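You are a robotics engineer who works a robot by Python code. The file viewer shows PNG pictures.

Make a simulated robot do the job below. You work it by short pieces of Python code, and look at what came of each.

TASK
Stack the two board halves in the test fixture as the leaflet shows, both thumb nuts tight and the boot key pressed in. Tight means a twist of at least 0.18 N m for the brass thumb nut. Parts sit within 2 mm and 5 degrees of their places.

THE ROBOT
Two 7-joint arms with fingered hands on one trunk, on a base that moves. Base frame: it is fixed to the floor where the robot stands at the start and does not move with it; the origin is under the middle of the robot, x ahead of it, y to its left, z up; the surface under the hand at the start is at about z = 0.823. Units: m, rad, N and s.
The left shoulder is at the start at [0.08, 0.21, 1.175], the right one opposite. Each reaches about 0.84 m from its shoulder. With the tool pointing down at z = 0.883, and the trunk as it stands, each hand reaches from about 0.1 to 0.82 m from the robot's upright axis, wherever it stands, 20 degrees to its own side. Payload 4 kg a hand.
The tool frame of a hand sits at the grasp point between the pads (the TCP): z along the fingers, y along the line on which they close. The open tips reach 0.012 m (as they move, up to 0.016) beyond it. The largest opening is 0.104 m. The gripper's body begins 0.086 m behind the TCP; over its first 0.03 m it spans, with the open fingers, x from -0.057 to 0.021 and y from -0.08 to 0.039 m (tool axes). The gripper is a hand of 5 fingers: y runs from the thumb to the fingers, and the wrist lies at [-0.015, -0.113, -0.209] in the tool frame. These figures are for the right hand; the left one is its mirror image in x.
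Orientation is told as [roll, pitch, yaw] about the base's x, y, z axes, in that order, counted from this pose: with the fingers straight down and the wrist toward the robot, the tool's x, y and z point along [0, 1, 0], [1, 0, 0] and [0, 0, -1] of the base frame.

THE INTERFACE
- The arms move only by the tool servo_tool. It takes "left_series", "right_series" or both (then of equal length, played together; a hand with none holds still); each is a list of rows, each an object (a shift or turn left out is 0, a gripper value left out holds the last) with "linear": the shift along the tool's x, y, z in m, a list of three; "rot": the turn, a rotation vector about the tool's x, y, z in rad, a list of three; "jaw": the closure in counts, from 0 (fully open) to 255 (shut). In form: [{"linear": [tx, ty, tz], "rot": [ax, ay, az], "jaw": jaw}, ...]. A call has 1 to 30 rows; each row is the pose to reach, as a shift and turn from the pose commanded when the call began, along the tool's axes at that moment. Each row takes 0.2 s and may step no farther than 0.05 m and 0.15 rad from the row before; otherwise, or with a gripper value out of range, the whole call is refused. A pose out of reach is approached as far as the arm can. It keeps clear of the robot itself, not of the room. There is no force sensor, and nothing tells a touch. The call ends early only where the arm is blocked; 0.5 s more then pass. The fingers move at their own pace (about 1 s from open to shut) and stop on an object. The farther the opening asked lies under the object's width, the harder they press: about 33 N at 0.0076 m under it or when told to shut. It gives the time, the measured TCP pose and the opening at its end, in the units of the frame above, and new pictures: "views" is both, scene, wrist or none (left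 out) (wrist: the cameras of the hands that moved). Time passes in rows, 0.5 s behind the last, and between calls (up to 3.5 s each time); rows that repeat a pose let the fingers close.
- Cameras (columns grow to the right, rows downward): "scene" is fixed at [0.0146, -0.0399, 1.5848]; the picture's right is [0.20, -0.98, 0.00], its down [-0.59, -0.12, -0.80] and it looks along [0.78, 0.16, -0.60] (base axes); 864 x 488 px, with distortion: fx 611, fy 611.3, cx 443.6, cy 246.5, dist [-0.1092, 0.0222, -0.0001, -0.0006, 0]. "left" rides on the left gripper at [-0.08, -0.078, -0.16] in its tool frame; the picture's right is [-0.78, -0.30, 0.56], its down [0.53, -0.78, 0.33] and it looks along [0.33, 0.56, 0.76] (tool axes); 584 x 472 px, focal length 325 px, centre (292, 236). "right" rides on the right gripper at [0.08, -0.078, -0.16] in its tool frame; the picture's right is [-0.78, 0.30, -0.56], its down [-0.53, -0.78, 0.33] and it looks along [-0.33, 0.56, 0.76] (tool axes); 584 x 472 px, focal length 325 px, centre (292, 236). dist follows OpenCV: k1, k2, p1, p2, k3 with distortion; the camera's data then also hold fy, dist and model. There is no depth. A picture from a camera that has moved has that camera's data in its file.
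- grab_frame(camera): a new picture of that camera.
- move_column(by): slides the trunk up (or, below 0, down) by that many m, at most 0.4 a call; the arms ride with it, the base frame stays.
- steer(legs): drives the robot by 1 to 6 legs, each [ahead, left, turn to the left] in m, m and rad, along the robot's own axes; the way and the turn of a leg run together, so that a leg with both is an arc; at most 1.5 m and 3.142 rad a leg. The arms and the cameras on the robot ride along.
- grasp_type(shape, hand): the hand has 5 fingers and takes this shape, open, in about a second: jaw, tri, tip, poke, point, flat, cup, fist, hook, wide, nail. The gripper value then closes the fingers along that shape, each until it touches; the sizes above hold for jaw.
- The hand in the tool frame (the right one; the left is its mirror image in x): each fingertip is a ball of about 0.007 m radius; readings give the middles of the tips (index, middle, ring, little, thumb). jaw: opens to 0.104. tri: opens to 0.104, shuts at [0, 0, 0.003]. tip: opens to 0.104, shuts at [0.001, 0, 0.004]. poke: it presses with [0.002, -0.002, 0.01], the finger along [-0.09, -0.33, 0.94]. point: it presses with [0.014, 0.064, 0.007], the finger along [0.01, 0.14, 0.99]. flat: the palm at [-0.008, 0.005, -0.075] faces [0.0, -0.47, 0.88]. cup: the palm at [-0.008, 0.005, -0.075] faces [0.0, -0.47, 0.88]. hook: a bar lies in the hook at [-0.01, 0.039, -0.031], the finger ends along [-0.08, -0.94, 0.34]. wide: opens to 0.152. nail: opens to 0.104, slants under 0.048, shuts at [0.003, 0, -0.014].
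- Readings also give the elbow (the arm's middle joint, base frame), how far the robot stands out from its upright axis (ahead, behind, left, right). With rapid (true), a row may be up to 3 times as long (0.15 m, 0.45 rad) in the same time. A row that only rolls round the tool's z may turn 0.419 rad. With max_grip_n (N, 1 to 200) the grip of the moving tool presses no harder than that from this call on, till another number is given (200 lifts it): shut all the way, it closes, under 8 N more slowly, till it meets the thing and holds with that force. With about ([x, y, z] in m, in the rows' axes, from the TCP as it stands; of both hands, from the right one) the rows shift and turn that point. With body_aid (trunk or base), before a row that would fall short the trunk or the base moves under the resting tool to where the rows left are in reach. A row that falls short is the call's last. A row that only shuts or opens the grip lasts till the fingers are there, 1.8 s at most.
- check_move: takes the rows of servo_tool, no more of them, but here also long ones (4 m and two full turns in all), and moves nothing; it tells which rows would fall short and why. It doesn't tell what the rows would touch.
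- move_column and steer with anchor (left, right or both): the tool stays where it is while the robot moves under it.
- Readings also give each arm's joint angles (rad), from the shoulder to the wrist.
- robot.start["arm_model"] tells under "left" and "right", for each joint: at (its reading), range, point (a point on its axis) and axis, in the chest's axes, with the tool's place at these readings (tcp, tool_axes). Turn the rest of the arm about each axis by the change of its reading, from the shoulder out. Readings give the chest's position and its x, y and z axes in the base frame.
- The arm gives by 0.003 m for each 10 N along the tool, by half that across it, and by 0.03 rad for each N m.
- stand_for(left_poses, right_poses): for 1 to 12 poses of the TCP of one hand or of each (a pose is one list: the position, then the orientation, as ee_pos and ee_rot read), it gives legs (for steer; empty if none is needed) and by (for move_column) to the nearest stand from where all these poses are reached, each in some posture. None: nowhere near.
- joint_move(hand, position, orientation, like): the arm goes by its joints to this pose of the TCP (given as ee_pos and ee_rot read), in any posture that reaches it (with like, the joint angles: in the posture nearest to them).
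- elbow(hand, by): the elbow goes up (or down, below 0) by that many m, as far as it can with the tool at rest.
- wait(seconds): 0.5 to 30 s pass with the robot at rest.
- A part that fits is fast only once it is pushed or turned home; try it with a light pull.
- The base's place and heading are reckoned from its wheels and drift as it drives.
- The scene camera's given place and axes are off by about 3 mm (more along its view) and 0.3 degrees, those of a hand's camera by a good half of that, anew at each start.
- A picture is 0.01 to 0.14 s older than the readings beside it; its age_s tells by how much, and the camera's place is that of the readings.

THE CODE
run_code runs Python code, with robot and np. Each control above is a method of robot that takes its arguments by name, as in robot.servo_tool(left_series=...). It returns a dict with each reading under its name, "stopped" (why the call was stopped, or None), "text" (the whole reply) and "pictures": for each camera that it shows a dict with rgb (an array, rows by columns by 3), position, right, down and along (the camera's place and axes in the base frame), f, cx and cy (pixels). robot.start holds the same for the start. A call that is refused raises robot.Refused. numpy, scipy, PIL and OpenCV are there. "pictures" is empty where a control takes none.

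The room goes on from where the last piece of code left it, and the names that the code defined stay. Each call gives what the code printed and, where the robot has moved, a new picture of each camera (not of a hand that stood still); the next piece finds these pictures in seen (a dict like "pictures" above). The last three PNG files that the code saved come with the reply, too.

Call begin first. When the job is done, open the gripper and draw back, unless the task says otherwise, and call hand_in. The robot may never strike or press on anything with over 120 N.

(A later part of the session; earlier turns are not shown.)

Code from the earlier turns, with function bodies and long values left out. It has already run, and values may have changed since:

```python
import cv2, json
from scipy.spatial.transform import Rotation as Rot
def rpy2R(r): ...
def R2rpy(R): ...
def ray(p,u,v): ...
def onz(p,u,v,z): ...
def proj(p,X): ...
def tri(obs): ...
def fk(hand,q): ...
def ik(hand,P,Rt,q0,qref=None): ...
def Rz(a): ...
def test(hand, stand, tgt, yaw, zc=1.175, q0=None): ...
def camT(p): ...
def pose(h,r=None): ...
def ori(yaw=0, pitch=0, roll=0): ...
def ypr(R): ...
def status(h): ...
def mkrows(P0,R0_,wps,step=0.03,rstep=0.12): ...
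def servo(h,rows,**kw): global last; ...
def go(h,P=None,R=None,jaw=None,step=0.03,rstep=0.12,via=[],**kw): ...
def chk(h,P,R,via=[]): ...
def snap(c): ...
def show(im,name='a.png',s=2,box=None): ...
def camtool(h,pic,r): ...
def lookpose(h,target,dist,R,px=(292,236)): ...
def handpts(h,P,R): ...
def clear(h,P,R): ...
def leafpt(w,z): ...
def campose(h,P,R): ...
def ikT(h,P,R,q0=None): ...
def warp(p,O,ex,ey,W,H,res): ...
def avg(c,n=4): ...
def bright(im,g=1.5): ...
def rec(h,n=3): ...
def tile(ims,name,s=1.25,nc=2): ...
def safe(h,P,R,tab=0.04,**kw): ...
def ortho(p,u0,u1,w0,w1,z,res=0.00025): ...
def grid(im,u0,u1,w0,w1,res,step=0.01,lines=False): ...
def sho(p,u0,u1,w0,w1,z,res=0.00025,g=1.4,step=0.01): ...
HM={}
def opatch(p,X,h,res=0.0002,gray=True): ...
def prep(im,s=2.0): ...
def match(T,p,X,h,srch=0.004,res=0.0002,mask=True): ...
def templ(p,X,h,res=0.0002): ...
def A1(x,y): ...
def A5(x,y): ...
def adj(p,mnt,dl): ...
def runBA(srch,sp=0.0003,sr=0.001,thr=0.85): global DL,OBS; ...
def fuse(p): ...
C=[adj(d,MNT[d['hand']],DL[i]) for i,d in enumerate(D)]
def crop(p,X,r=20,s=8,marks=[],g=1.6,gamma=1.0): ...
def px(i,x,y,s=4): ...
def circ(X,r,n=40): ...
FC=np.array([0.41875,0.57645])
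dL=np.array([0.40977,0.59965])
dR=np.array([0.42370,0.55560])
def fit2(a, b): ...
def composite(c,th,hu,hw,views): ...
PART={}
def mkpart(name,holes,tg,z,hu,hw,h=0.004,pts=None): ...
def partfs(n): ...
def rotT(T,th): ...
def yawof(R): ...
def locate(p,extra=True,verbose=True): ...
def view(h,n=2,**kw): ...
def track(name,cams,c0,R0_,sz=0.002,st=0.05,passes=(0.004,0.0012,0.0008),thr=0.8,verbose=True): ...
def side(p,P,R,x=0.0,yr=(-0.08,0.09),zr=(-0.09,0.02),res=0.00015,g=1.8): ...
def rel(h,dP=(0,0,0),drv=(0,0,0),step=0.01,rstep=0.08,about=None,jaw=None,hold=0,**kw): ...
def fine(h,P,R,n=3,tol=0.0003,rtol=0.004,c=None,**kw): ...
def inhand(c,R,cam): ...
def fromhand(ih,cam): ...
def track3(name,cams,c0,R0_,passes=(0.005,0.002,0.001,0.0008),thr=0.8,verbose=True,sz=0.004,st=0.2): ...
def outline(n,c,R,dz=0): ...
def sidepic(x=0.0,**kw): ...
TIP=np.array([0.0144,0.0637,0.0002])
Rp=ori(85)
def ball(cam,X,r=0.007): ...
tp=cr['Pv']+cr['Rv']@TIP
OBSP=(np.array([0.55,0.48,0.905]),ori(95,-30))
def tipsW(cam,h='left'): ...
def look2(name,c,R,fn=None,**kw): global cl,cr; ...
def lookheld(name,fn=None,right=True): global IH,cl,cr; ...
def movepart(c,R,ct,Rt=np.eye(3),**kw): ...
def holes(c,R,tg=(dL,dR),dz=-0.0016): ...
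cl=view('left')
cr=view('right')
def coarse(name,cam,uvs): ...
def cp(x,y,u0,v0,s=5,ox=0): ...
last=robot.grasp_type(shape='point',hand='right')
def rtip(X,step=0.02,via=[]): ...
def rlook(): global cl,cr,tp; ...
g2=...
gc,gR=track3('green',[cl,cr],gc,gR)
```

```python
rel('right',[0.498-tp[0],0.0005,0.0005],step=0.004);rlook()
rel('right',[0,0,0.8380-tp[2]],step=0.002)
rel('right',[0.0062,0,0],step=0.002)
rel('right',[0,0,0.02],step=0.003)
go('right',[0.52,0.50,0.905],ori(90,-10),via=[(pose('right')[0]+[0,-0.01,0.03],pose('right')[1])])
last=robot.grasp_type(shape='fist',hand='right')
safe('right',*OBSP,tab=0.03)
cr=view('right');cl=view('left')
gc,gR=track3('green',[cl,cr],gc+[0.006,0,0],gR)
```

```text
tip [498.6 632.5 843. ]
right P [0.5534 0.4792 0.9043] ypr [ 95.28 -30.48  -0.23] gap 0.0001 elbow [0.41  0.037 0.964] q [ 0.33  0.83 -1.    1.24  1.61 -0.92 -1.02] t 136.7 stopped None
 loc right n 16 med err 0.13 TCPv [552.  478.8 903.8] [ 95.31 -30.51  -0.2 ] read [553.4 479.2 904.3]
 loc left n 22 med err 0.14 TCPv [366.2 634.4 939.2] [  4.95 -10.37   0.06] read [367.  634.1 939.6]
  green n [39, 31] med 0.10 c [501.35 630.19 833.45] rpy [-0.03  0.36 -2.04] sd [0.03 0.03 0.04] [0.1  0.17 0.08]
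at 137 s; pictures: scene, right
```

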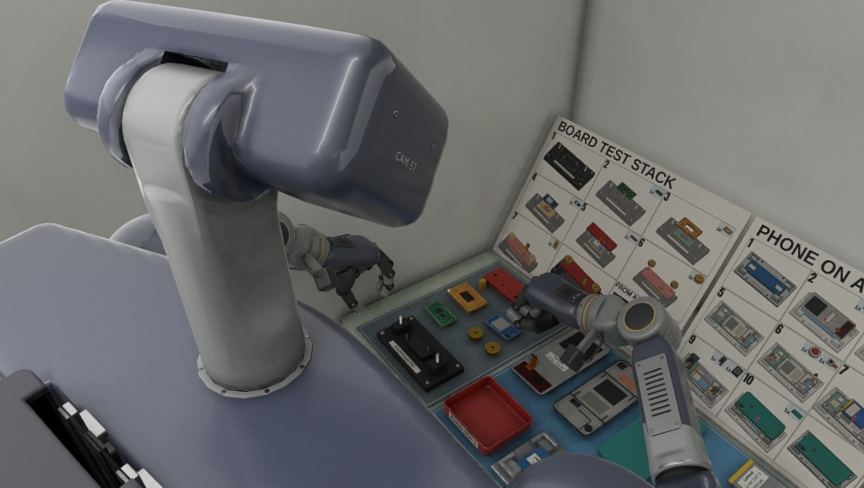

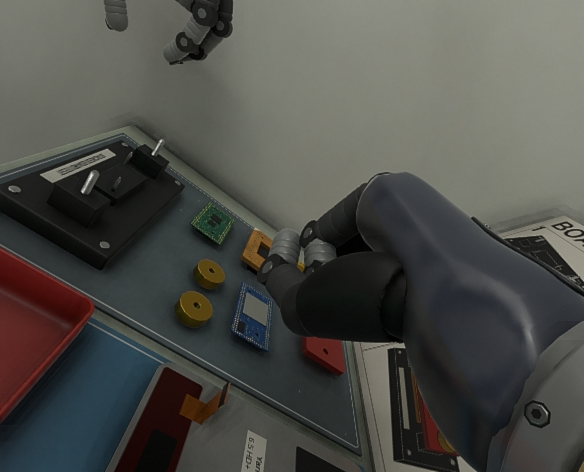

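```python
Rg=ori(-1.0,-1.8)
servo('left',[{'jaw':150}]*2,max_grip_n=5)
safe('left',[gc[0],gc[1],0.89],Rg)
cl=fine('left',[gc[0]+.0003,gc[1],0.85],Rg,n=1)
cl=fine('left',[gc[0]+.0003,gc[1],0.8385],Rg,n=1,c=cl,step=0.004)
cl=fine('left',[gc[0]+.0003,gc[1],0.8361],Rg,n=2,c=cl,step=0.004)
servo('left',[{'jaw':161}]*2)
gc,gR=look2('green',gc,gR)
servo('left',[{'jaw':178}]*2)
gc,gR=look2('green',gc,gR,'a.png')
IH=inhand(gc,gR,cl)
gc,gR=lookheld('green')
```

```text
left P [0.5024 0.6292 0.8899] ypr [-0.8  -1.49  0.  ] gap 0.0418 elbow [0.141 0.602 0.917] q [ 0.73  0.6  -0.66  1.7   0.56 -1.49 -0.19] t 138.9 stopped None
 loc left n 20 med err 0.17 TCPv [501.3 633.2 850.8] [-0.72 -1.61 -0.  ] read [500.7 633.3 850.7]
 loc left n 18 med err 0.20 TCPv [501.9 629.  837.7] [-1.   -2.06  0.07] read [502.2 629.9 837.3]
 loc left n 18 med err 0.19 TCPv [502.  630.6 836.4] [-1.02 -2.08  0.02] read [502.  630.4 836.8]
 loc left n 16 med err 0.16 TCPv [501.7 630.6 836.4] [-0.98 -2.04  0.05] read [501.9 630.4 836.7]
 loc left n 18 med err 0.14 TCPv [502.7 629.7 836.5] [-1.   -2.03  0.08] read [503.6 630.9 836.6]
  green n [40, 26] med 0.06 c [504.29 629.81 833.61] rpy [ 0.03  0.09 -0.86] sd [0.03 0.03 0.04] [0.1  0.14 0.06]
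  gap 0.0372 tips [[529.4, 619.9, 833.4], [528.8, 638.0, 833.7], [477.3, 630.2, 832.8]] t 143.0
 loc left n 19 med err 0.11 TCPv [501.8 629.5 836.3] [-1.34 -1.76 -0.04] read [501.6 629.8 837. ]
  green n [38, 27] med 0.05 c [502.63 629.6  833.68] rpy [ 0.38  0.12 -0.03] sd [0.03 0.03 0.05] [0.1  0.14 0.06]
  gap 0.0331 tips [[525.7, 621.3, 832.6], [525.9, 638.2, 833.4], [478.4, 630.0, 832.5]] t 144.3
 loc left n 19 med err 0.11 TCPv [501.8 629.5 836.3] [-1.34 -1.76 -0.04] read [501.6 629.8 837. ]
  green n [38, 25] med 0.06 c [502.63 629.6  833.67] rpy [ 0.4   0.12 -0.02] sd [0.03 0.03 0.05] [0.1  0.15 0.06]
  gap 0.0331 in hand [0.09 0.79 2.64] [0.48 1.88 1.32] t 144.3
at 144 s; pictures: scene, left, a.png
```

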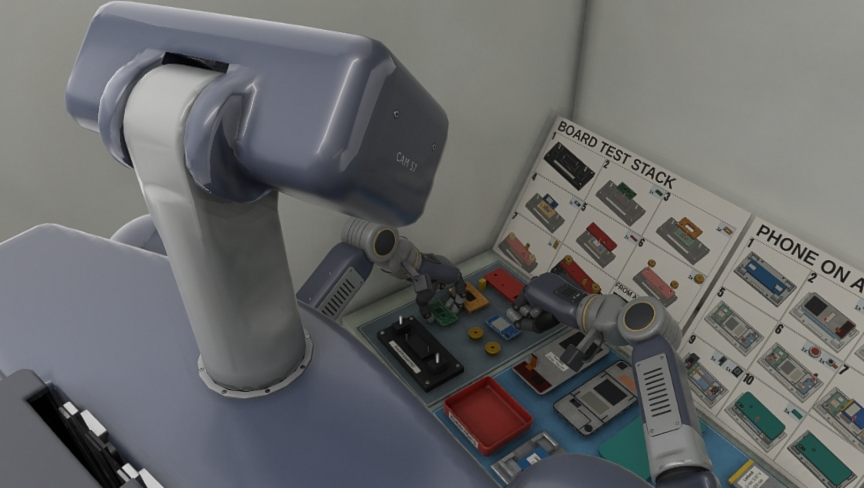

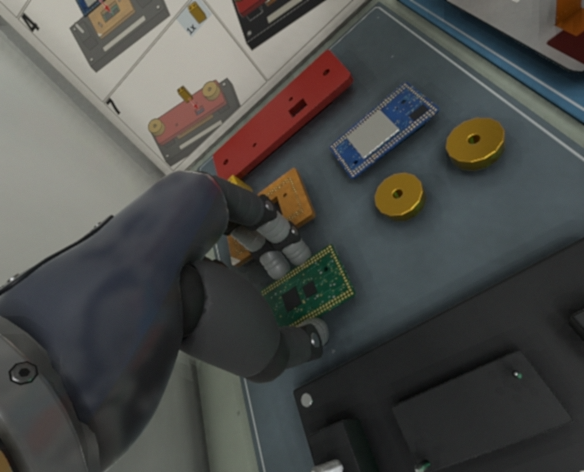

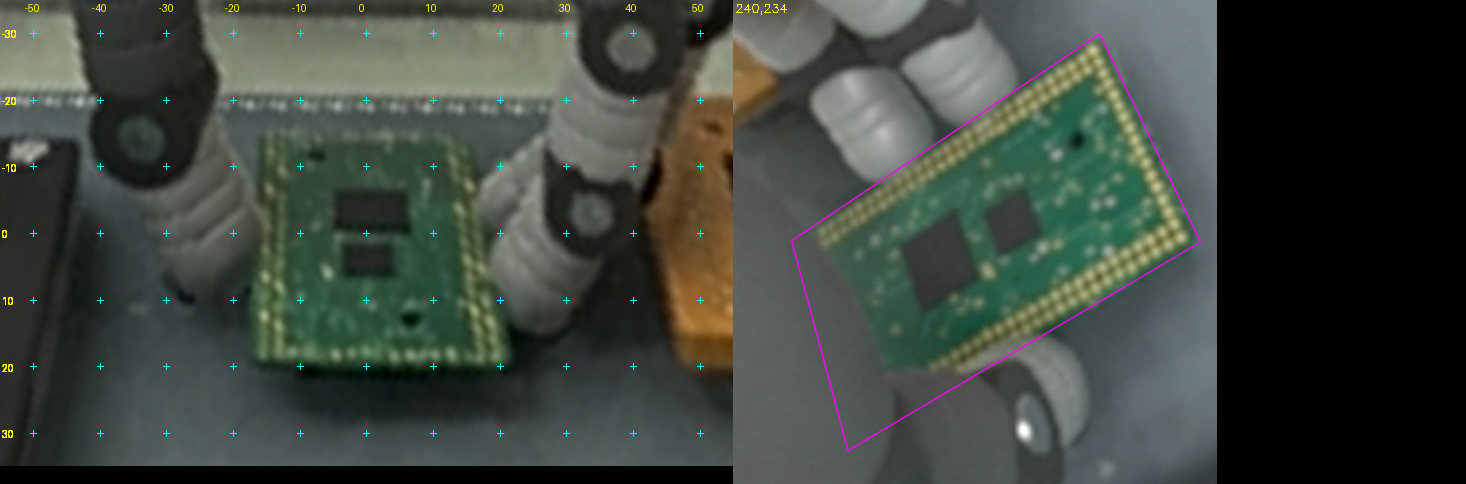

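```python
rel('left',[0,0,0.0025],step=0.002)
gc,gR=lookheld('green')
for i in range(4):
    last=robot.wait(seconds=1.5)
    gc,gR=lookheld('green','a.png')
```

```text
loc left n 19 med err 0.13 TCPv [502.1 629.2 838.5] [-1.3  -1.76 -0.01] read [502.1 629.  838.9]
  green n [38, 24] med 0.06 c [502.79 629.21 835.89] rpy [ 0.99 -0.3  -0.28] sd [0.03 0.03 0.05] [0.1  0.15 0.06]
  gap 0.0341 in hand [0.06 0.66 2.61] [1.02 1.46 1.02] t 145.0
 loc left n 18 med err 0.14 TCPv [502.1 629.3 838.6] [-1.31 -1.75 -0.05] read [502.1 629.1 839. ]
  green n [38, 26] med 0.06 c [502.87 629.33 835.97] rpy [ 0.95 -0.33 -0.3 ] sd [0.03 0.03 0.04] [0.1  0.14 0.06]
  gap 0.0341 in hand [0.07 0.66 2.63] [1.03 1.42 1.01] t 146.5
 loc left n 18 med err 0.15 TCPv [502.1 629.3 838.6] [-1.31 -1.75 -0.05] read [502.1 629.1 839. ]
  green n [38, 18] med 0.06 c [503.07 629.11 835.81] rpy [-1.51  0.28 -0.05] sd [0.03 0.03 0.05] [0.11 0.14 0.06]
  gap 0.0328 in hand [-0.14  0.87  2.78] [-1.42  2.02  1.26] t 148.0
 loc left n 18 med err 0.14 TCPv [502.1 629.3 838.6] [-1.31 -1.75 -0.05] read [502.1 629.1 839. ]
  green n [38, 19] med 0.06 c [503.08 629.13 835.79] rpy [-1.48  0.27 -0.04] sd [0.03 0.03 0.05] [0.11 0.15 0.06]
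  gap 0.0328 in hand [-0.13  0.88  2.8 ] [-1.39  2.02  1.27] t 149.5
 loc left n 19 med err 0.17 TCPv [502.1 629.3 838.6] [-1.31 -1.75 -0.04] read [502.1 629.1 839. ]
  green n [38, 18] med 0.06 c [503.07 629.12 835.79] rpy [-1.51  0.28 -0.05] sd [0.03 0.03 0.05] [0.11 0.14 0.06]
  gap 0.0328 in hand [-0.13  0.88  2.8 ] [-1.42  2.03  1.27] t 151.0
at 151 s; pictures: scene, a.png
```

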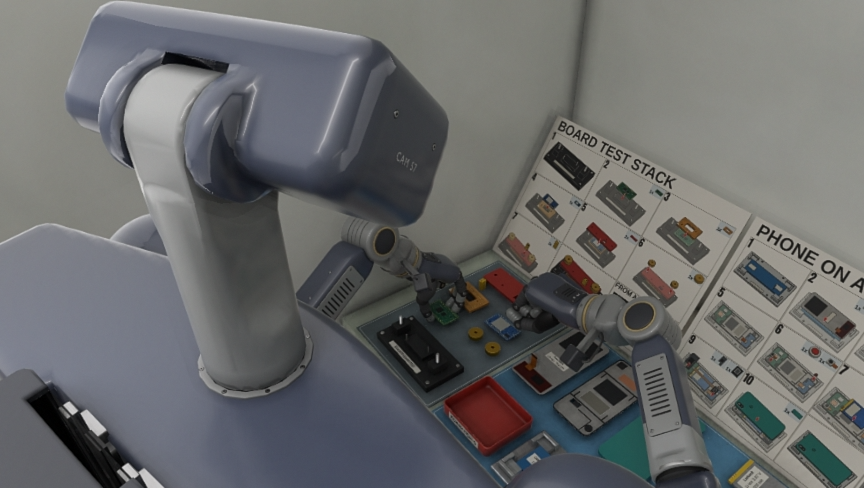

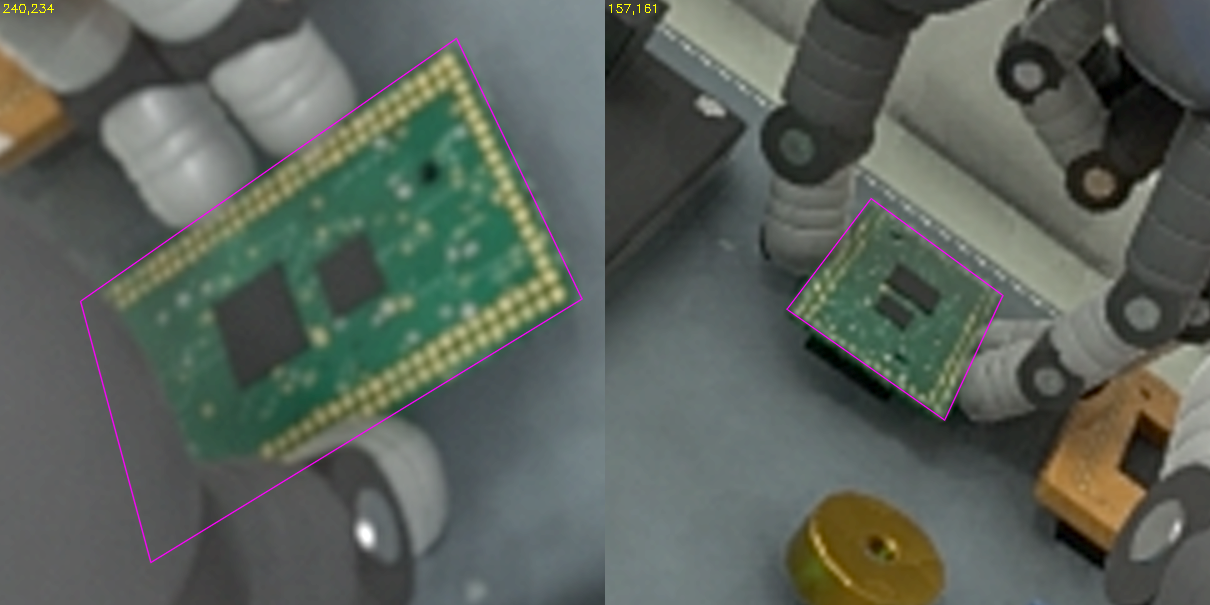

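```python
def held(name,fn=None):
    global NM
    c,R=lookheld(name,fn);return c,R
_old=track3
def track3(name,cams,c0,R0_,passes=(0.005,0.002,0.001,0.0008),thr=0.8,verbose=True,sz=0.004,st=0.2):
    global NMATCH
    c,R=_old(name,cams,c0,R0_,passes,thr,verbose,sz,st);NMATCH=0
    for cam in cams:
        k=dict(cam);k['position']=R.T@(cam['position']-c)
        for a in ['right','down','along']: k[a]=R.T@cam[a]
        for X,T,hh in PART[name]['fs']:
            m=match(T,k,X,hh,0.0006,mask=False)
            NMATCH+=bool(m and m[1]>thr)
    return c,R
rel('left',[0,0,0.010],step=0.004);gc,gR=lookheld('green');assert NMATCH>15
rel('left',[-0.002,-0.005,0.022],step=0.005);gc,gR=lookheld('green');assert NMATCH>15
rel('left',[-0.035,-0.048,0.004],step=0.006);gc,gR=lookheld('green');assert NMATCH>15
movepart(gc,gR,np.r_[FC,0.872],step=0.006);gc,gR=lookheld('green','a.png');assert NMATCH>15
print(holes(gc,gR))
```

```text
loc left n 19 med err 0.12 TCPv [502.1 629.7 849.2] [-1.31 -1.78 -0.02] read [501.7 629.8 848.1]
  green n [38, 20] med 0.06 c [503.08 629.59 846.37] rpy [-1.45  0.17 -0.04] sd [0.03 0.03 0.05] [0.1  0.14 0.06]
  gap 0.0328 in hand [-0.09  0.93  2.91] [-1.39  1.96  1.27] t 151.9
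 loc left n 20 med err 0.15 TCPv [499.  623.9 870.8] [-1.35 -1.76 -0.03] read [498.5 623.7 870.3]
  green n [37, 13] med 0.06 c [499.9  623.76 868.13] rpy [-1.44  0.38 -0.08] sd [0.03 0.03 0.06] [0.11 0.16 0.06]
  gap 0.0328 in hand [-0.15  0.87  2.74] [-1.37  2.14  1.27] t 153.2
 loc left n 15 med err 0.16 TCPv [464.8 576.7 877.2] [-1.33 -1.78 -0.01] read [465.3 576.6 877. ]
  green n [38, 25] med 0.08 c [465.8  576.58 874.2 ] rpy [-1.24  0.11 -0.03] sd [0.02 0.02 0.03] [0.09 0.13 0.06]
  gap 0.0324 in hand [-0.07  0.94  2.99] [-1.19  1.89  1.3 ] t 155.6
 loc left n 20 med err 0.18 TCPv [418.  575.2 874.4] [-1.36 -1.77  1.15] read [418.3 575.  874.5]
  green n [39, 31] med 0.08 c [418.61 575.3  871.34] rpy [ 1.32 -0.1   0.17] sd [0.02 0.02 0.03] [0.08 0.12 0.05]
  gap 0.0323 in hand [0.08 0.54 3.04] [0.21 1.69 1.5 ] t 157.5
[array([-0.21, -1.15]), array([-0.08, -1.1 ])]
at 158 s; pictures: scene, left, a.png
```

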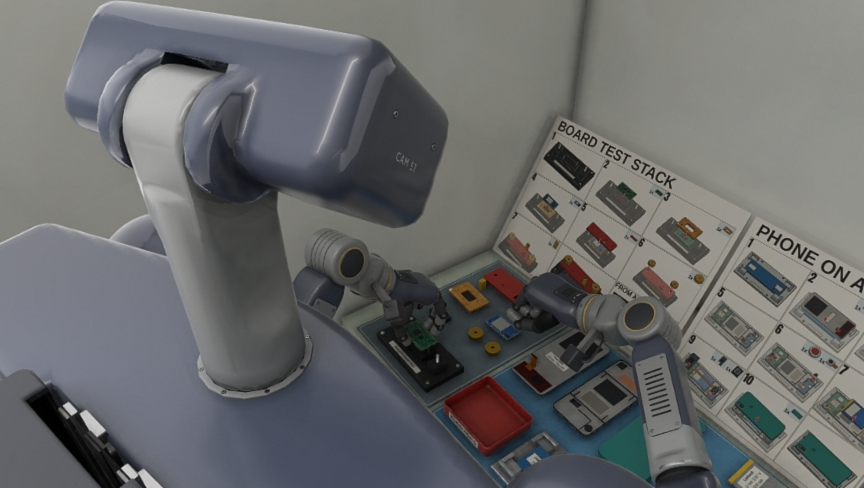

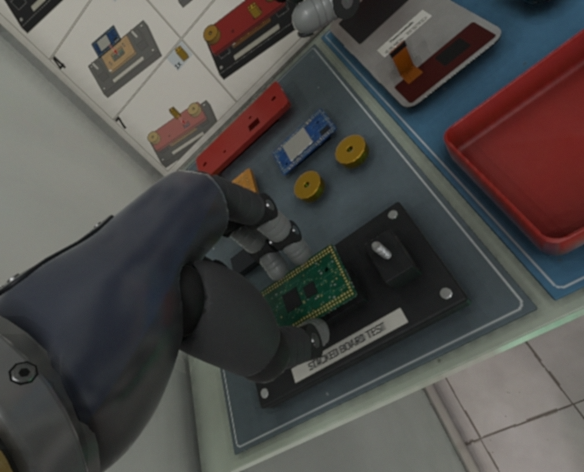

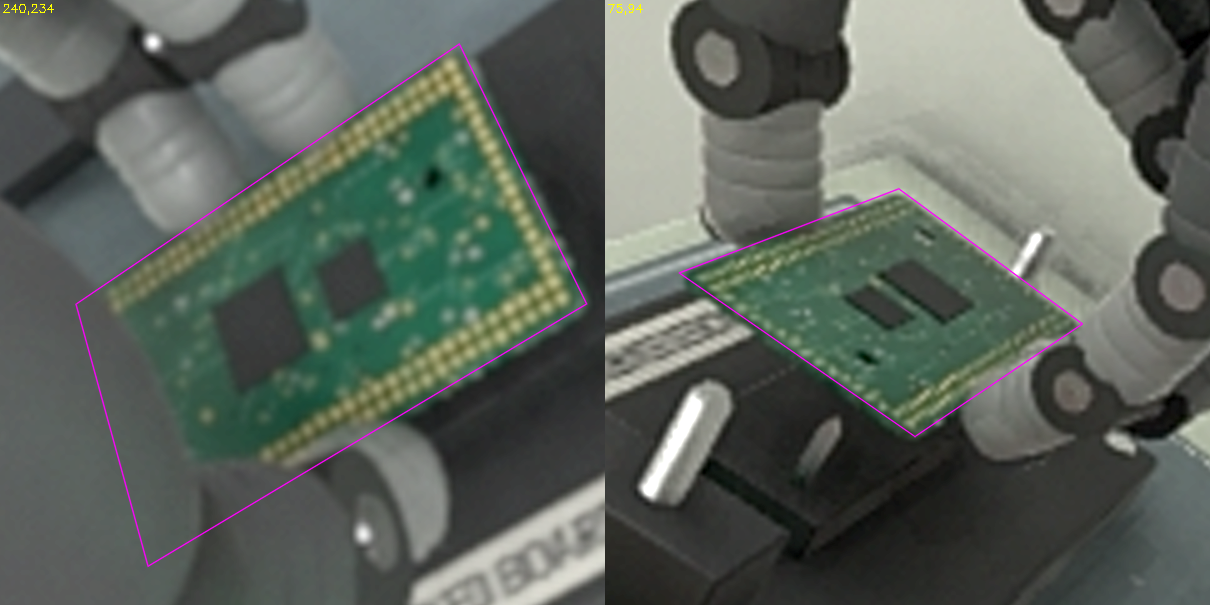

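```python
def align(name,c,R,z,tg=(dL,dR),n=4,tol=0.35,dz=-0.0016,fn='a.png',gain=1.0):
    for i in range(n):
        e=holes(c,R,tg,dz);tilt=np.degrees(np.arccos(R[2,2]))
        if max(np.linalg.norm(e[0]),np.linalg.norm(e[1]))<tol and abs(c[2]-z)<0.0007 and tilt<0.9: break
        rel('left',(np.r_[FC,z]-c)*(1 if i==0 else gain),Rot.from_matrix(R.T).as_rotvec()*(1 if i==0 else gain),about=c,step=0.003)
        c,R=lookheld(name,fn);assert NMATCH>(3 if name=='red' else 10);print('   holes',holes(c,R,tg,dz))
    return c,R
gc,gR=align('green',gc,gR,0.862,gain=0.7)
```

```text
loc left n 20 med err 0.20 TCPv [417.8 576.6 864.9] [-1.3  -1.45 -0.09] read [417.4 577.2 864.6]
  green n [38, 35] med 0.08 c [418.54 576.47 861.79] rpy [ 0.23  0.19 -0.57] sd [0.02 0.02 0.03] [0.07 0.12 0.05]
  gap 0.0323 in hand [-0.06  0.62  3.17] [0.34 1.64 0.74] t 158.6
   holes [array([0.02, 0.12]), array([-0.42, -0.02])]
 loc left n 20 med err 0.18 TCPv [417.5 576.6 865.1] [-1.32 -1.77 -0.4 ] read [417.  577.4 865. ]
  green n [38, 36] med 0.08 c [418.23 576.51 862.06] rpy [-0.22 -0.15 -0.59] sd [0.02 0.02 0.03] [0.07 0.12 0.05]
  gap 0.0323 in hand [-0.08  0.6   3.1 ] [0.21 1.61 0.74] t 159.0
   holes [array([-0.27,  0.15]), array([-0.73,  0.01])]
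 loc left n 20 med err 0.16 TCPv [417.8 576.5 864.5] [-0.77 -1.73 -0.51] read [417.3 577.3 864.3]
  green n [39, 34] med 0.07 c [418.48 576.36 861.44] rpy [-0.3  -0.17 -0.03] sd [0.02 0.02 0.03] [0.07 0.12 0.05]
  gap 0.0323 in hand [-0.09  0.57  3.09] [0.23 1.56 0.75] t 159.4
   holes [array([-0.25, -0.09]), array([-0.28, -0.1 ])]
at 159 s; pictures: scene, left, a.png
```

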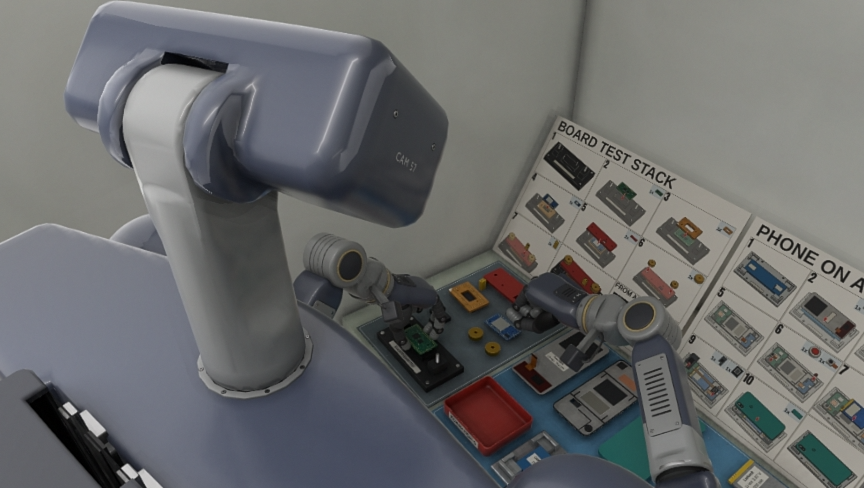

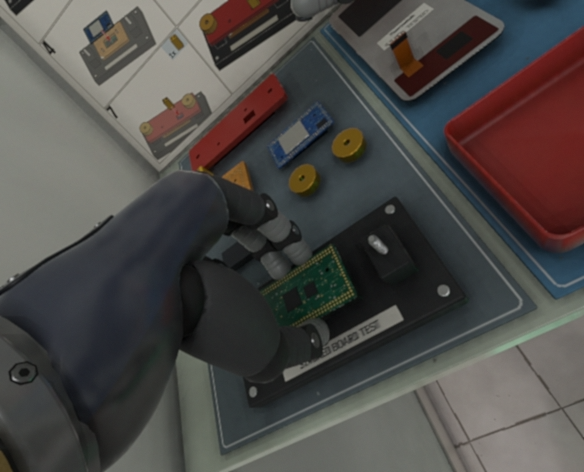

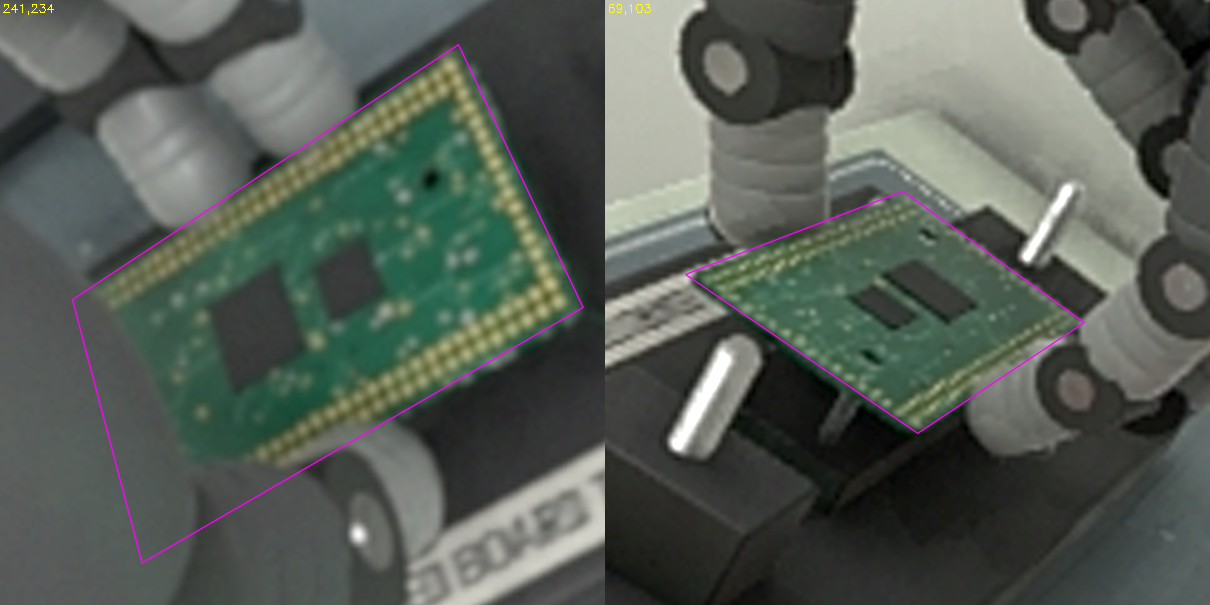

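```python
rel('left',[0.00015,0.00005,-0.002],step=0.002)
gc,gR=lookheld('green');print(holes(gc,gR))
e=np.mean(holes(gc,gR),0)/1000
rel('left',[-e[0]*.6,-e[1]*.6,-0.0025],step=0.0015)
gc,gR=lookheld('green','a.png');print(holes(gc,gR))
```

```text
loc left n 20 med err 0.22 TCPv [418.6 576.3 862.6] [-0.8  -1.7  -0.48] read [420.7 576.3 862.9]
  green n [39, 34] med 0.07 c [419.31 576.19 859.63] rpy [-0.91 -0.6   1.49] sd [0.02 0.02 0.03] [0.07 0.12 0.05]
  gap 0.0332 in hand [-0.12  0.62  3.03] [-0.37  1.08  2.3 ] t 160.3
[array([-0.02, -0.53]), array([ 1.11, -0.15])]
 loc left n 19 med err 0.13 TCPv [417.5 577.  860.4] [-0.8  -1.74 -0.46] read [416.8 576.3 860.4]
  green n [39, 31] med 0.06 c [418.43 576.82 857.45] rpy [ 1.06 -0.64  1.29] sd [0.02 0.02 0.03] [0.08 0.12 0.05]
  gap 0.0332 in hand [-0.11  0.83  2.95] [1.59 1.09 2.1 ] t 161.1
[array([-0.83,  0.19]), array([0.17, 0.53])]
at 161 s; pictures: scene, left, a.png
```

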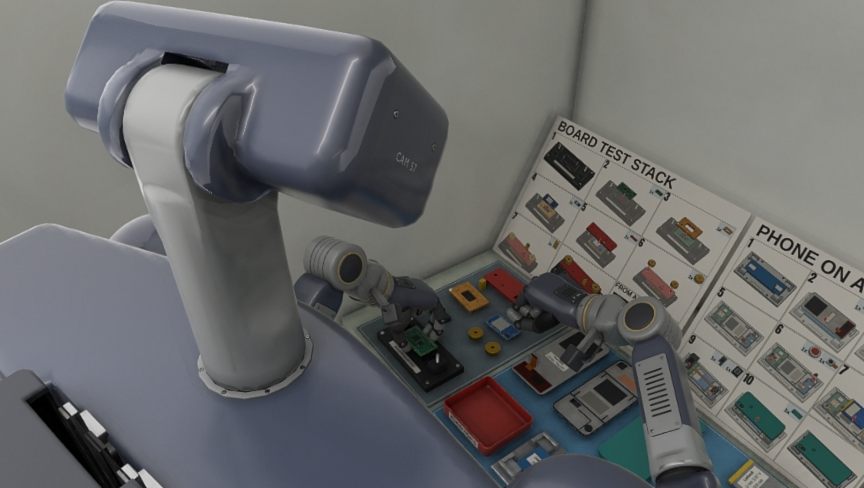

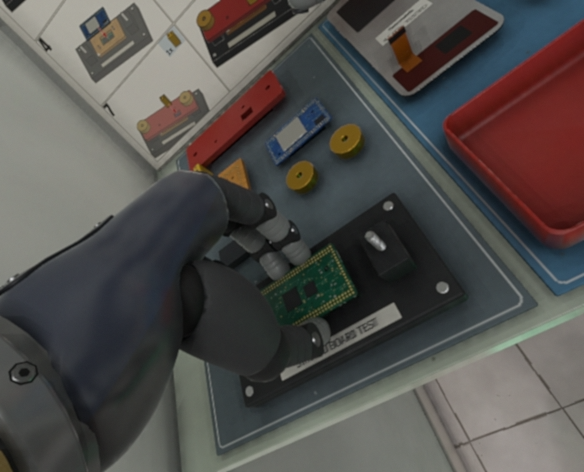

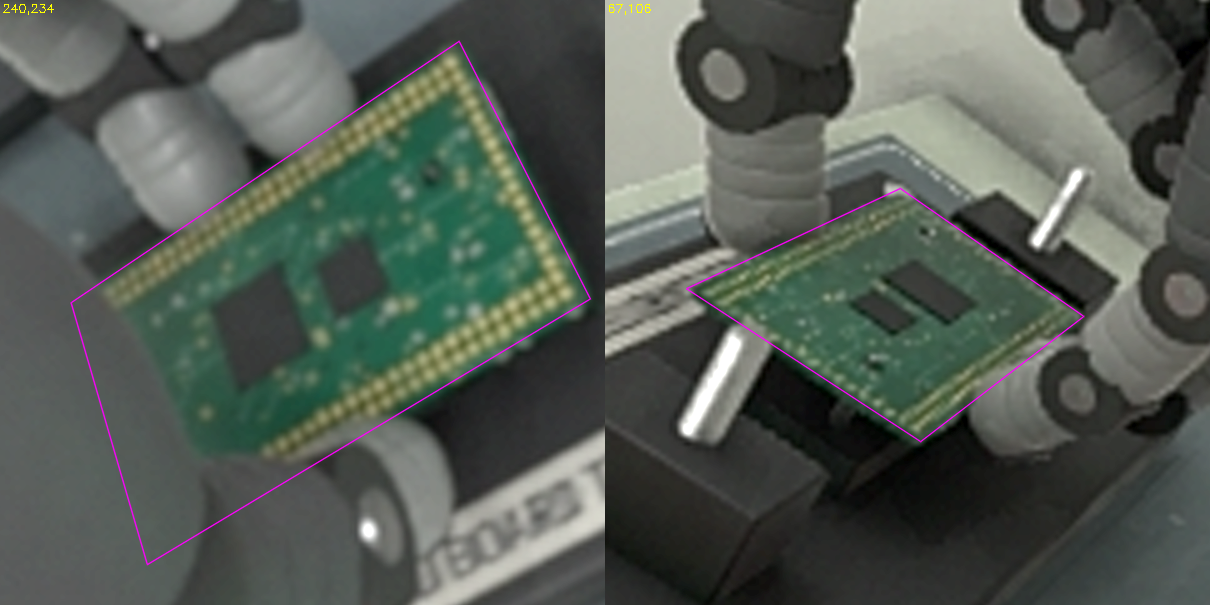

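```python
for z in (0.8545,0.851,0.8478):
    rel('left',np.r_[(FC-gc[:2])*0.7,z-gc[2]],Rot.from_matrix(gR.T).as_rotvec()*0.6,about=gc,step=0.0015)
    gc,gR=lookheld('green','a.png');print(holes(gc,gR))
    if IH[0][2]<0.0018 or np.degrees(np.arccos(gR[2,2]))>4: break
```

```text
loc left n 19 med err 0.14 TCPv [418.3 576.9 857.2] [-1.31 -1.33 -0.93] read [418.  576.3 857. ]
  green n [38, 25] med 0.05 c [419.   576.95 854.34] rpy [-1.13 -0.26  0.35] sd [0.02 0.02 0.03] [0.08 0.13 0.05]
  gap 0.0328 in hand [0.07 0.59 2.88] [-0.16  1.05  1.67] t 161.8
[array([0.11, 0.41]), array([0.38, 0.5 ])]
 loc left n 18 med err 0.18 TCPv [418.1 577.5 853.3] [-1.37 -1.18 -0.26] read [418.7 577.6 853.9]
  green n [38, 24] med 0.06 c [418.82 576.99 850.58] rpy [-1.15 -0.22  0.36] sd [0.02 0.02 0.03] [0.09 0.13 0.05]
  gap 0.0327 in hand [-0.45  0.64  2.78] [-0.86  0.95  1.73] t 162.7
[array([-0.07,  0.45]), array([0.2 , 0.54])]
 loc left n 18 med err 0.16 TCPv [418.  576.8 850.6] [-1.83 -1.01  0.42] read [418.5 575.4 850.3]
  green n [37, 20] med 0.07 c [418.66 576.89 847.65] rpy [ 0.93 -0.05 -0.15] sd [0.02 0.02 0.03] [0.09 0.14 0.05]
  gap 0.0327 in hand [0.12 0.65 3.01] [0.54 0.97 1.68] t 163.4
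[array([-0.03,  0.49]), array([-0.14,  0.46])]
at 163 s; pictures: scene, left, a.png
```

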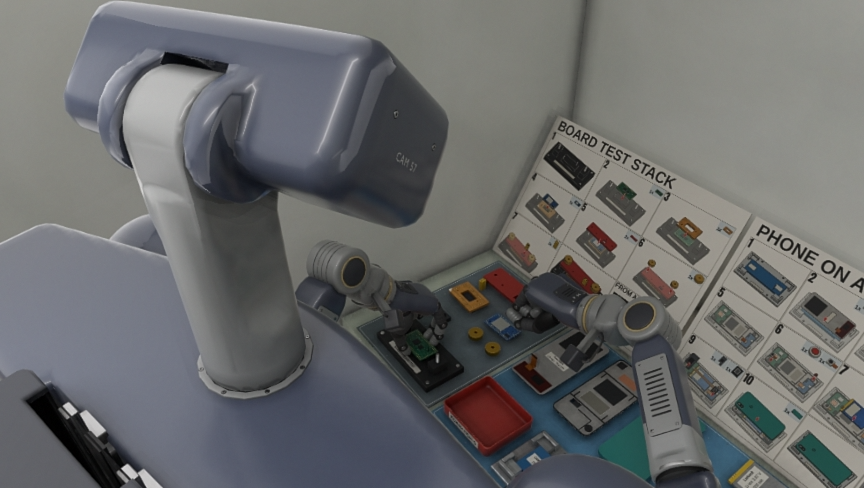

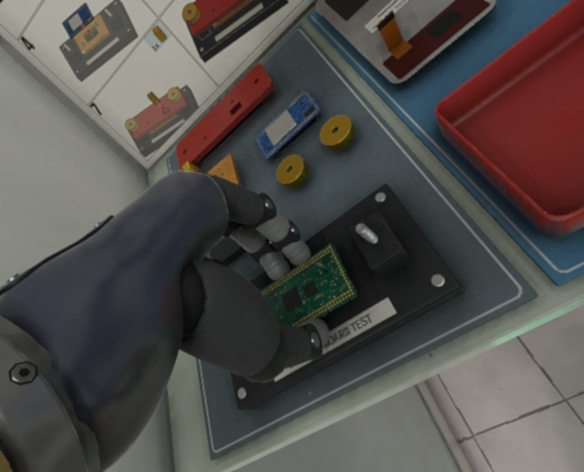

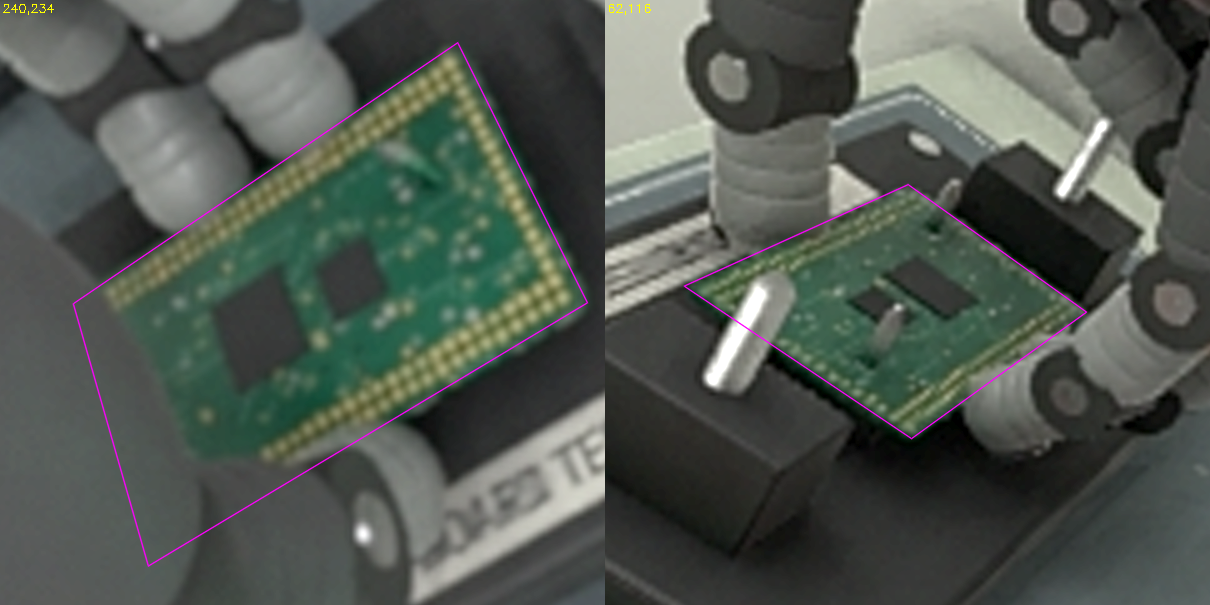

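```python
rel('left',[0,0.0002,-0.0008],step=0.001)
servo('left',[{'jaw':145}]*2)
rel('left',[0,0,0.03],step=0.006)
cl=view('left');cr=view('right')
gc,gR=track3('green',[cl,cr],np.r_[FC,0.846],np.eye(3));print(holes(gc,gR))
tile([crop(k,gc,60,5,[outline('green',gc,gR)],gamma=.8) for k in (cl,cr)],'a.png',1)
```

```text
loc left n 20 med err 0.18 TCPv [417.8 575.4 880.3] [-1.85 -1.02  0.39] read [417.2 575.3 879.8]
 loc right n 16 med err 0.18 TCPv [551.7 478.  904.2] [ 95.3  -30.44  -0.22] read [550.9 477.9 903.9]
  green n [41, 30] med 0.07 c [419.03 577.   846.32] rpy [ 0.01 -0.03  0.34] sd [0.02 0.02 0.03] [0.08 0.13 0.05]
[array([0.14, 0.5 ]), array([0.4 , 0.58])]
at 167 s; pictures: scene, left, a.png
```

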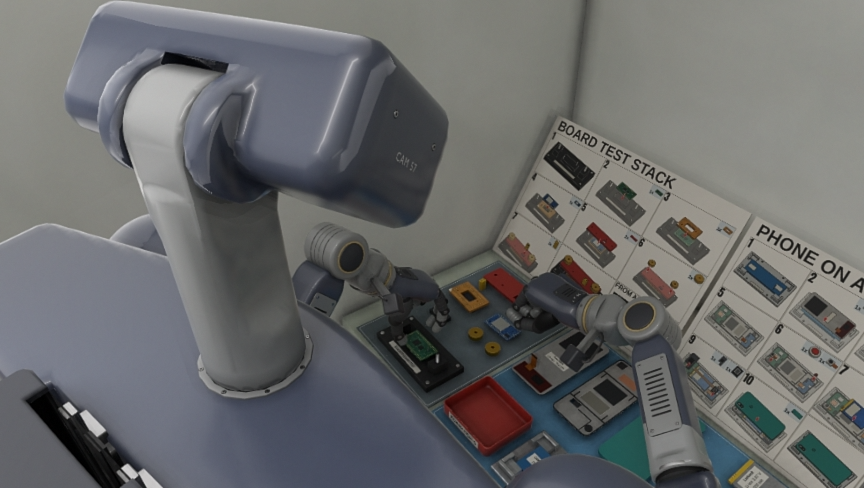

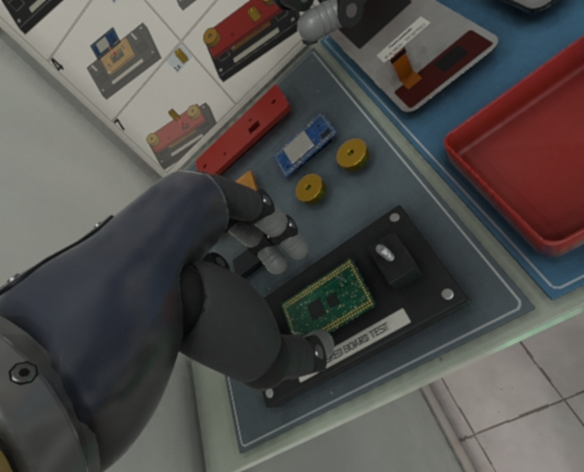

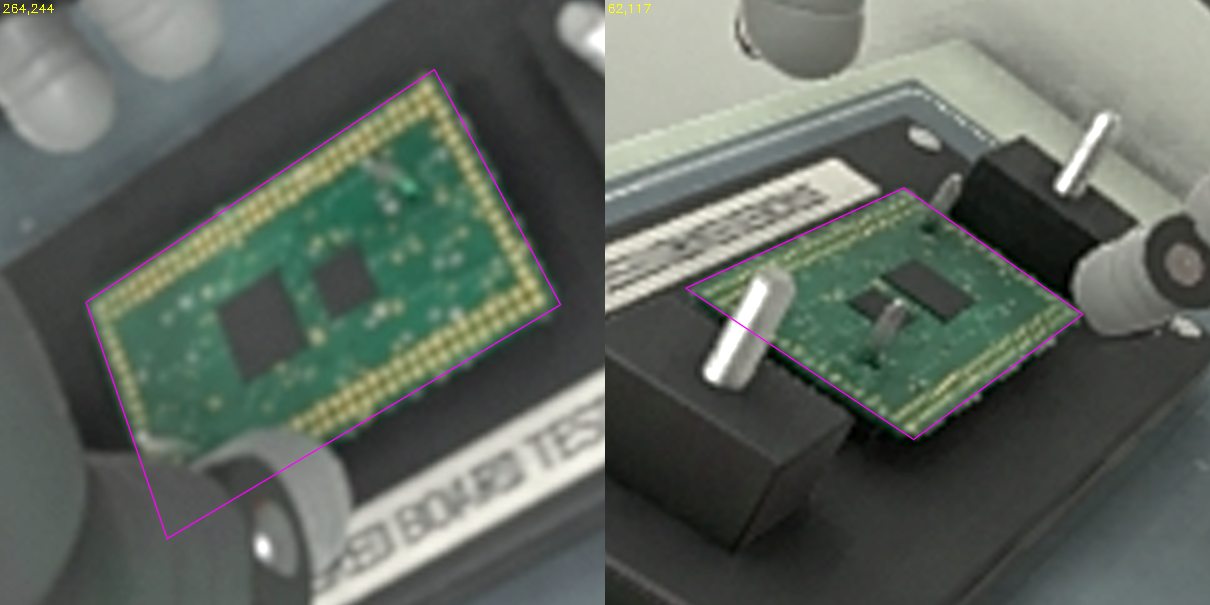

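```python
PART['green']['c'],PART['green']['R']=gc,gR
def sweep(X,ref,views,h,zs):
    uv=proj(ref,X)[0];out=[]
    for z in zs:
        Xz=onz(ref,*uv,z);T=prep(opatch(ref,Xz,h)[0]);s=[]
        for p in views:
            I,u,ok=opatch(p,Xz,h)
            if ok and not HM[p['hand']][u[...,1].astype(int),u[...,0].astype(int)].any(): s.append(cv2.matchTemplate(prep(I),T,cv2.TM_CCOEFF_NORMED)[0,0])
        out.append((np.mean(s),z,Xz,len(s)))
    return max(out,key=lambda a:a[0])
print(sweep(np.array([0.6095,0.6456,0.847]),C[1],[C[i] for i in (0,2,5,10,11,12,13,14,15)],0.0038,np.arange(0.842,0.854,0.0002)))
tile([sho(C[i],0.596,0.622,0.633,0.659,0.847,0.00007,step=.005) for i in (0,1,2,11,12,13,14,15)],'a.png',1,4)
```

```text
(np.float32(0.7895563), np.float64(0.8451999999999996), array([0.6106, 0.6466, 0.8452]), 9)
at 167 s; pictures: a.png
```

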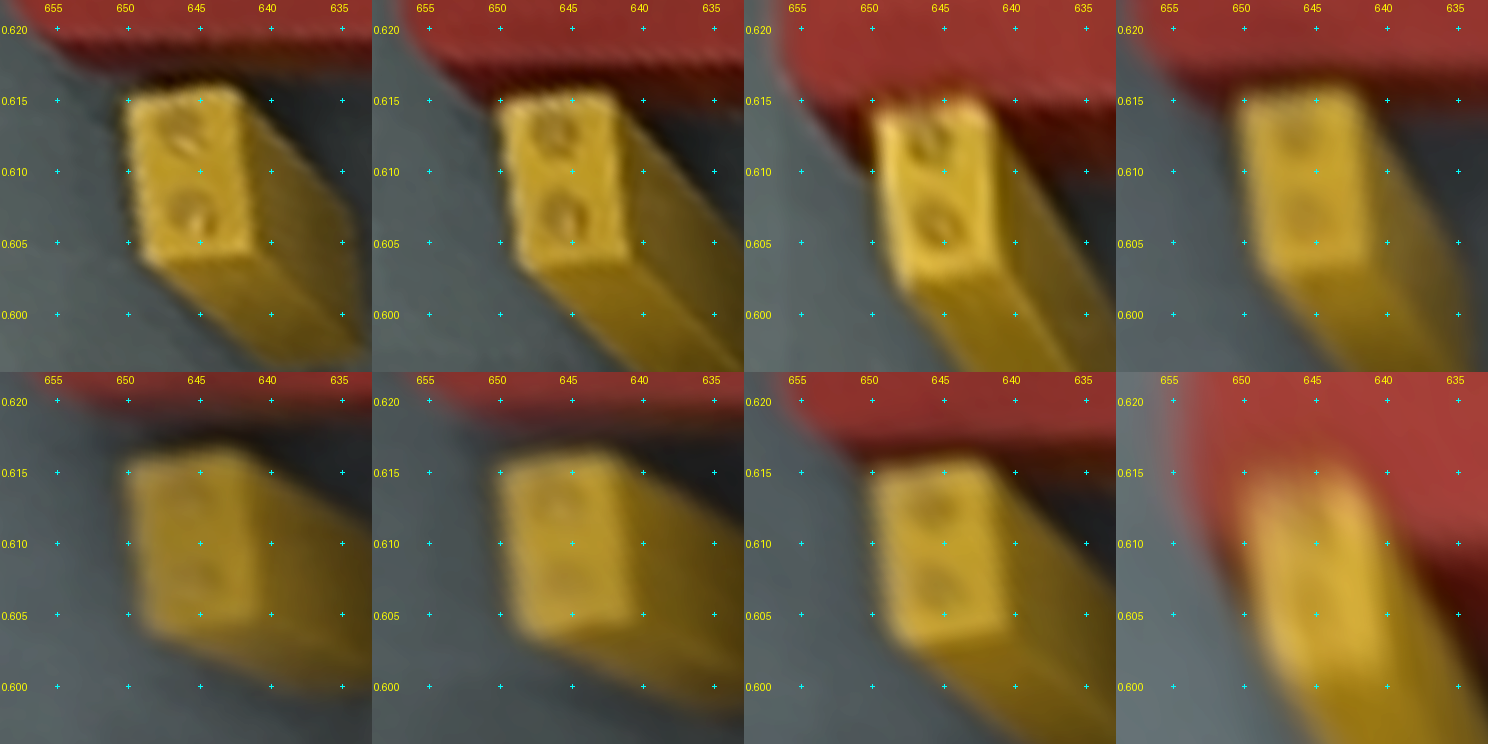

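```python
onmat=['blue','red','green']
oc,oR=PART['orange']['c'],PART['orange']['R']
servo('left',[{'jaw':126}]*2,max_grip_n=6)
safe('left',[0.52,0.64,0.892],ori(-2,-1.5),via=[([0.43,0.585,0.895],ori(-2,-1.5))])
cl=view('left');cr=view('right')
oc,oR=track3('orange',[cl,cr],oc,oR,sz=0.0002,st=0.002)
Pg=oc+oR@[0,-0.013,0];Rg=ori(np.degrees(yawof(oR))-0.3,-1.5)
cl=fine('left',[Pg[0],Pg[1],0.862],Rg,n=2,c=cl,step=0.015)
oc,oR=look2('orange',oc,oR,'a.png',sz=0.0002,st=0.002)
```

```text
left P [0.5212 0.642  0.8929] ypr [-1.83 -1.38  0.  ] gap 0.0509 elbow [0.158 0.609 0.931] q [ 0.69  0.66 -0.63  1.6   0.6  -1.46 -0.22] t 169.0 stopped None
 loc left n 26 med err 0.11 TCPv [520.9 641.3 892.8] [-1.88 -1.36  0.04] read [521.2 642.  892.9]
 loc right n 24 med err 0.11 TCPv [551.4 478.  904.5] [ 95.32 -30.43  -0.25] read [550.5 477.9 904.2]
  orange n [23, 9] med 0.12 c [568.07 633.64 837.51] rpy [-0.08  0.05 -3.5 ] sd [0.05 0.04 0.08] [0.1  0.11 0.1 ]
 loc left n 16 med err 0.11 TCPv [567.9 622.2 862.3] [-3.78 -1.37  0.23] read [568.6 621.7 861.4]
 loc left n 16 med err 0.13 TCPv [567.3 620.3 860.7] [-3.7  -1.89  0.01] read [567.  619.9 860.1]
 loc left n 16 med err 0.13 TCPv [567.3 620.3 860.7] [-3.69 -1.89  0.01] read [567.  619.9 860.1]
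  orange n [23, 6] med 0.11 c [568.04 633.55 837.55] rpy [-0.1   0.07 -3.56] sd [0.06 0.05 0.1 ] [0.1  0.1  0.09]
  gap 0.0509 tips [[599.8, 609.7, 858.1], [601.3, 625.4, 858.0], [533.7, 622.7, 856.7]] t 170.9
at 171 s; pictures: scene, left, a.png
```

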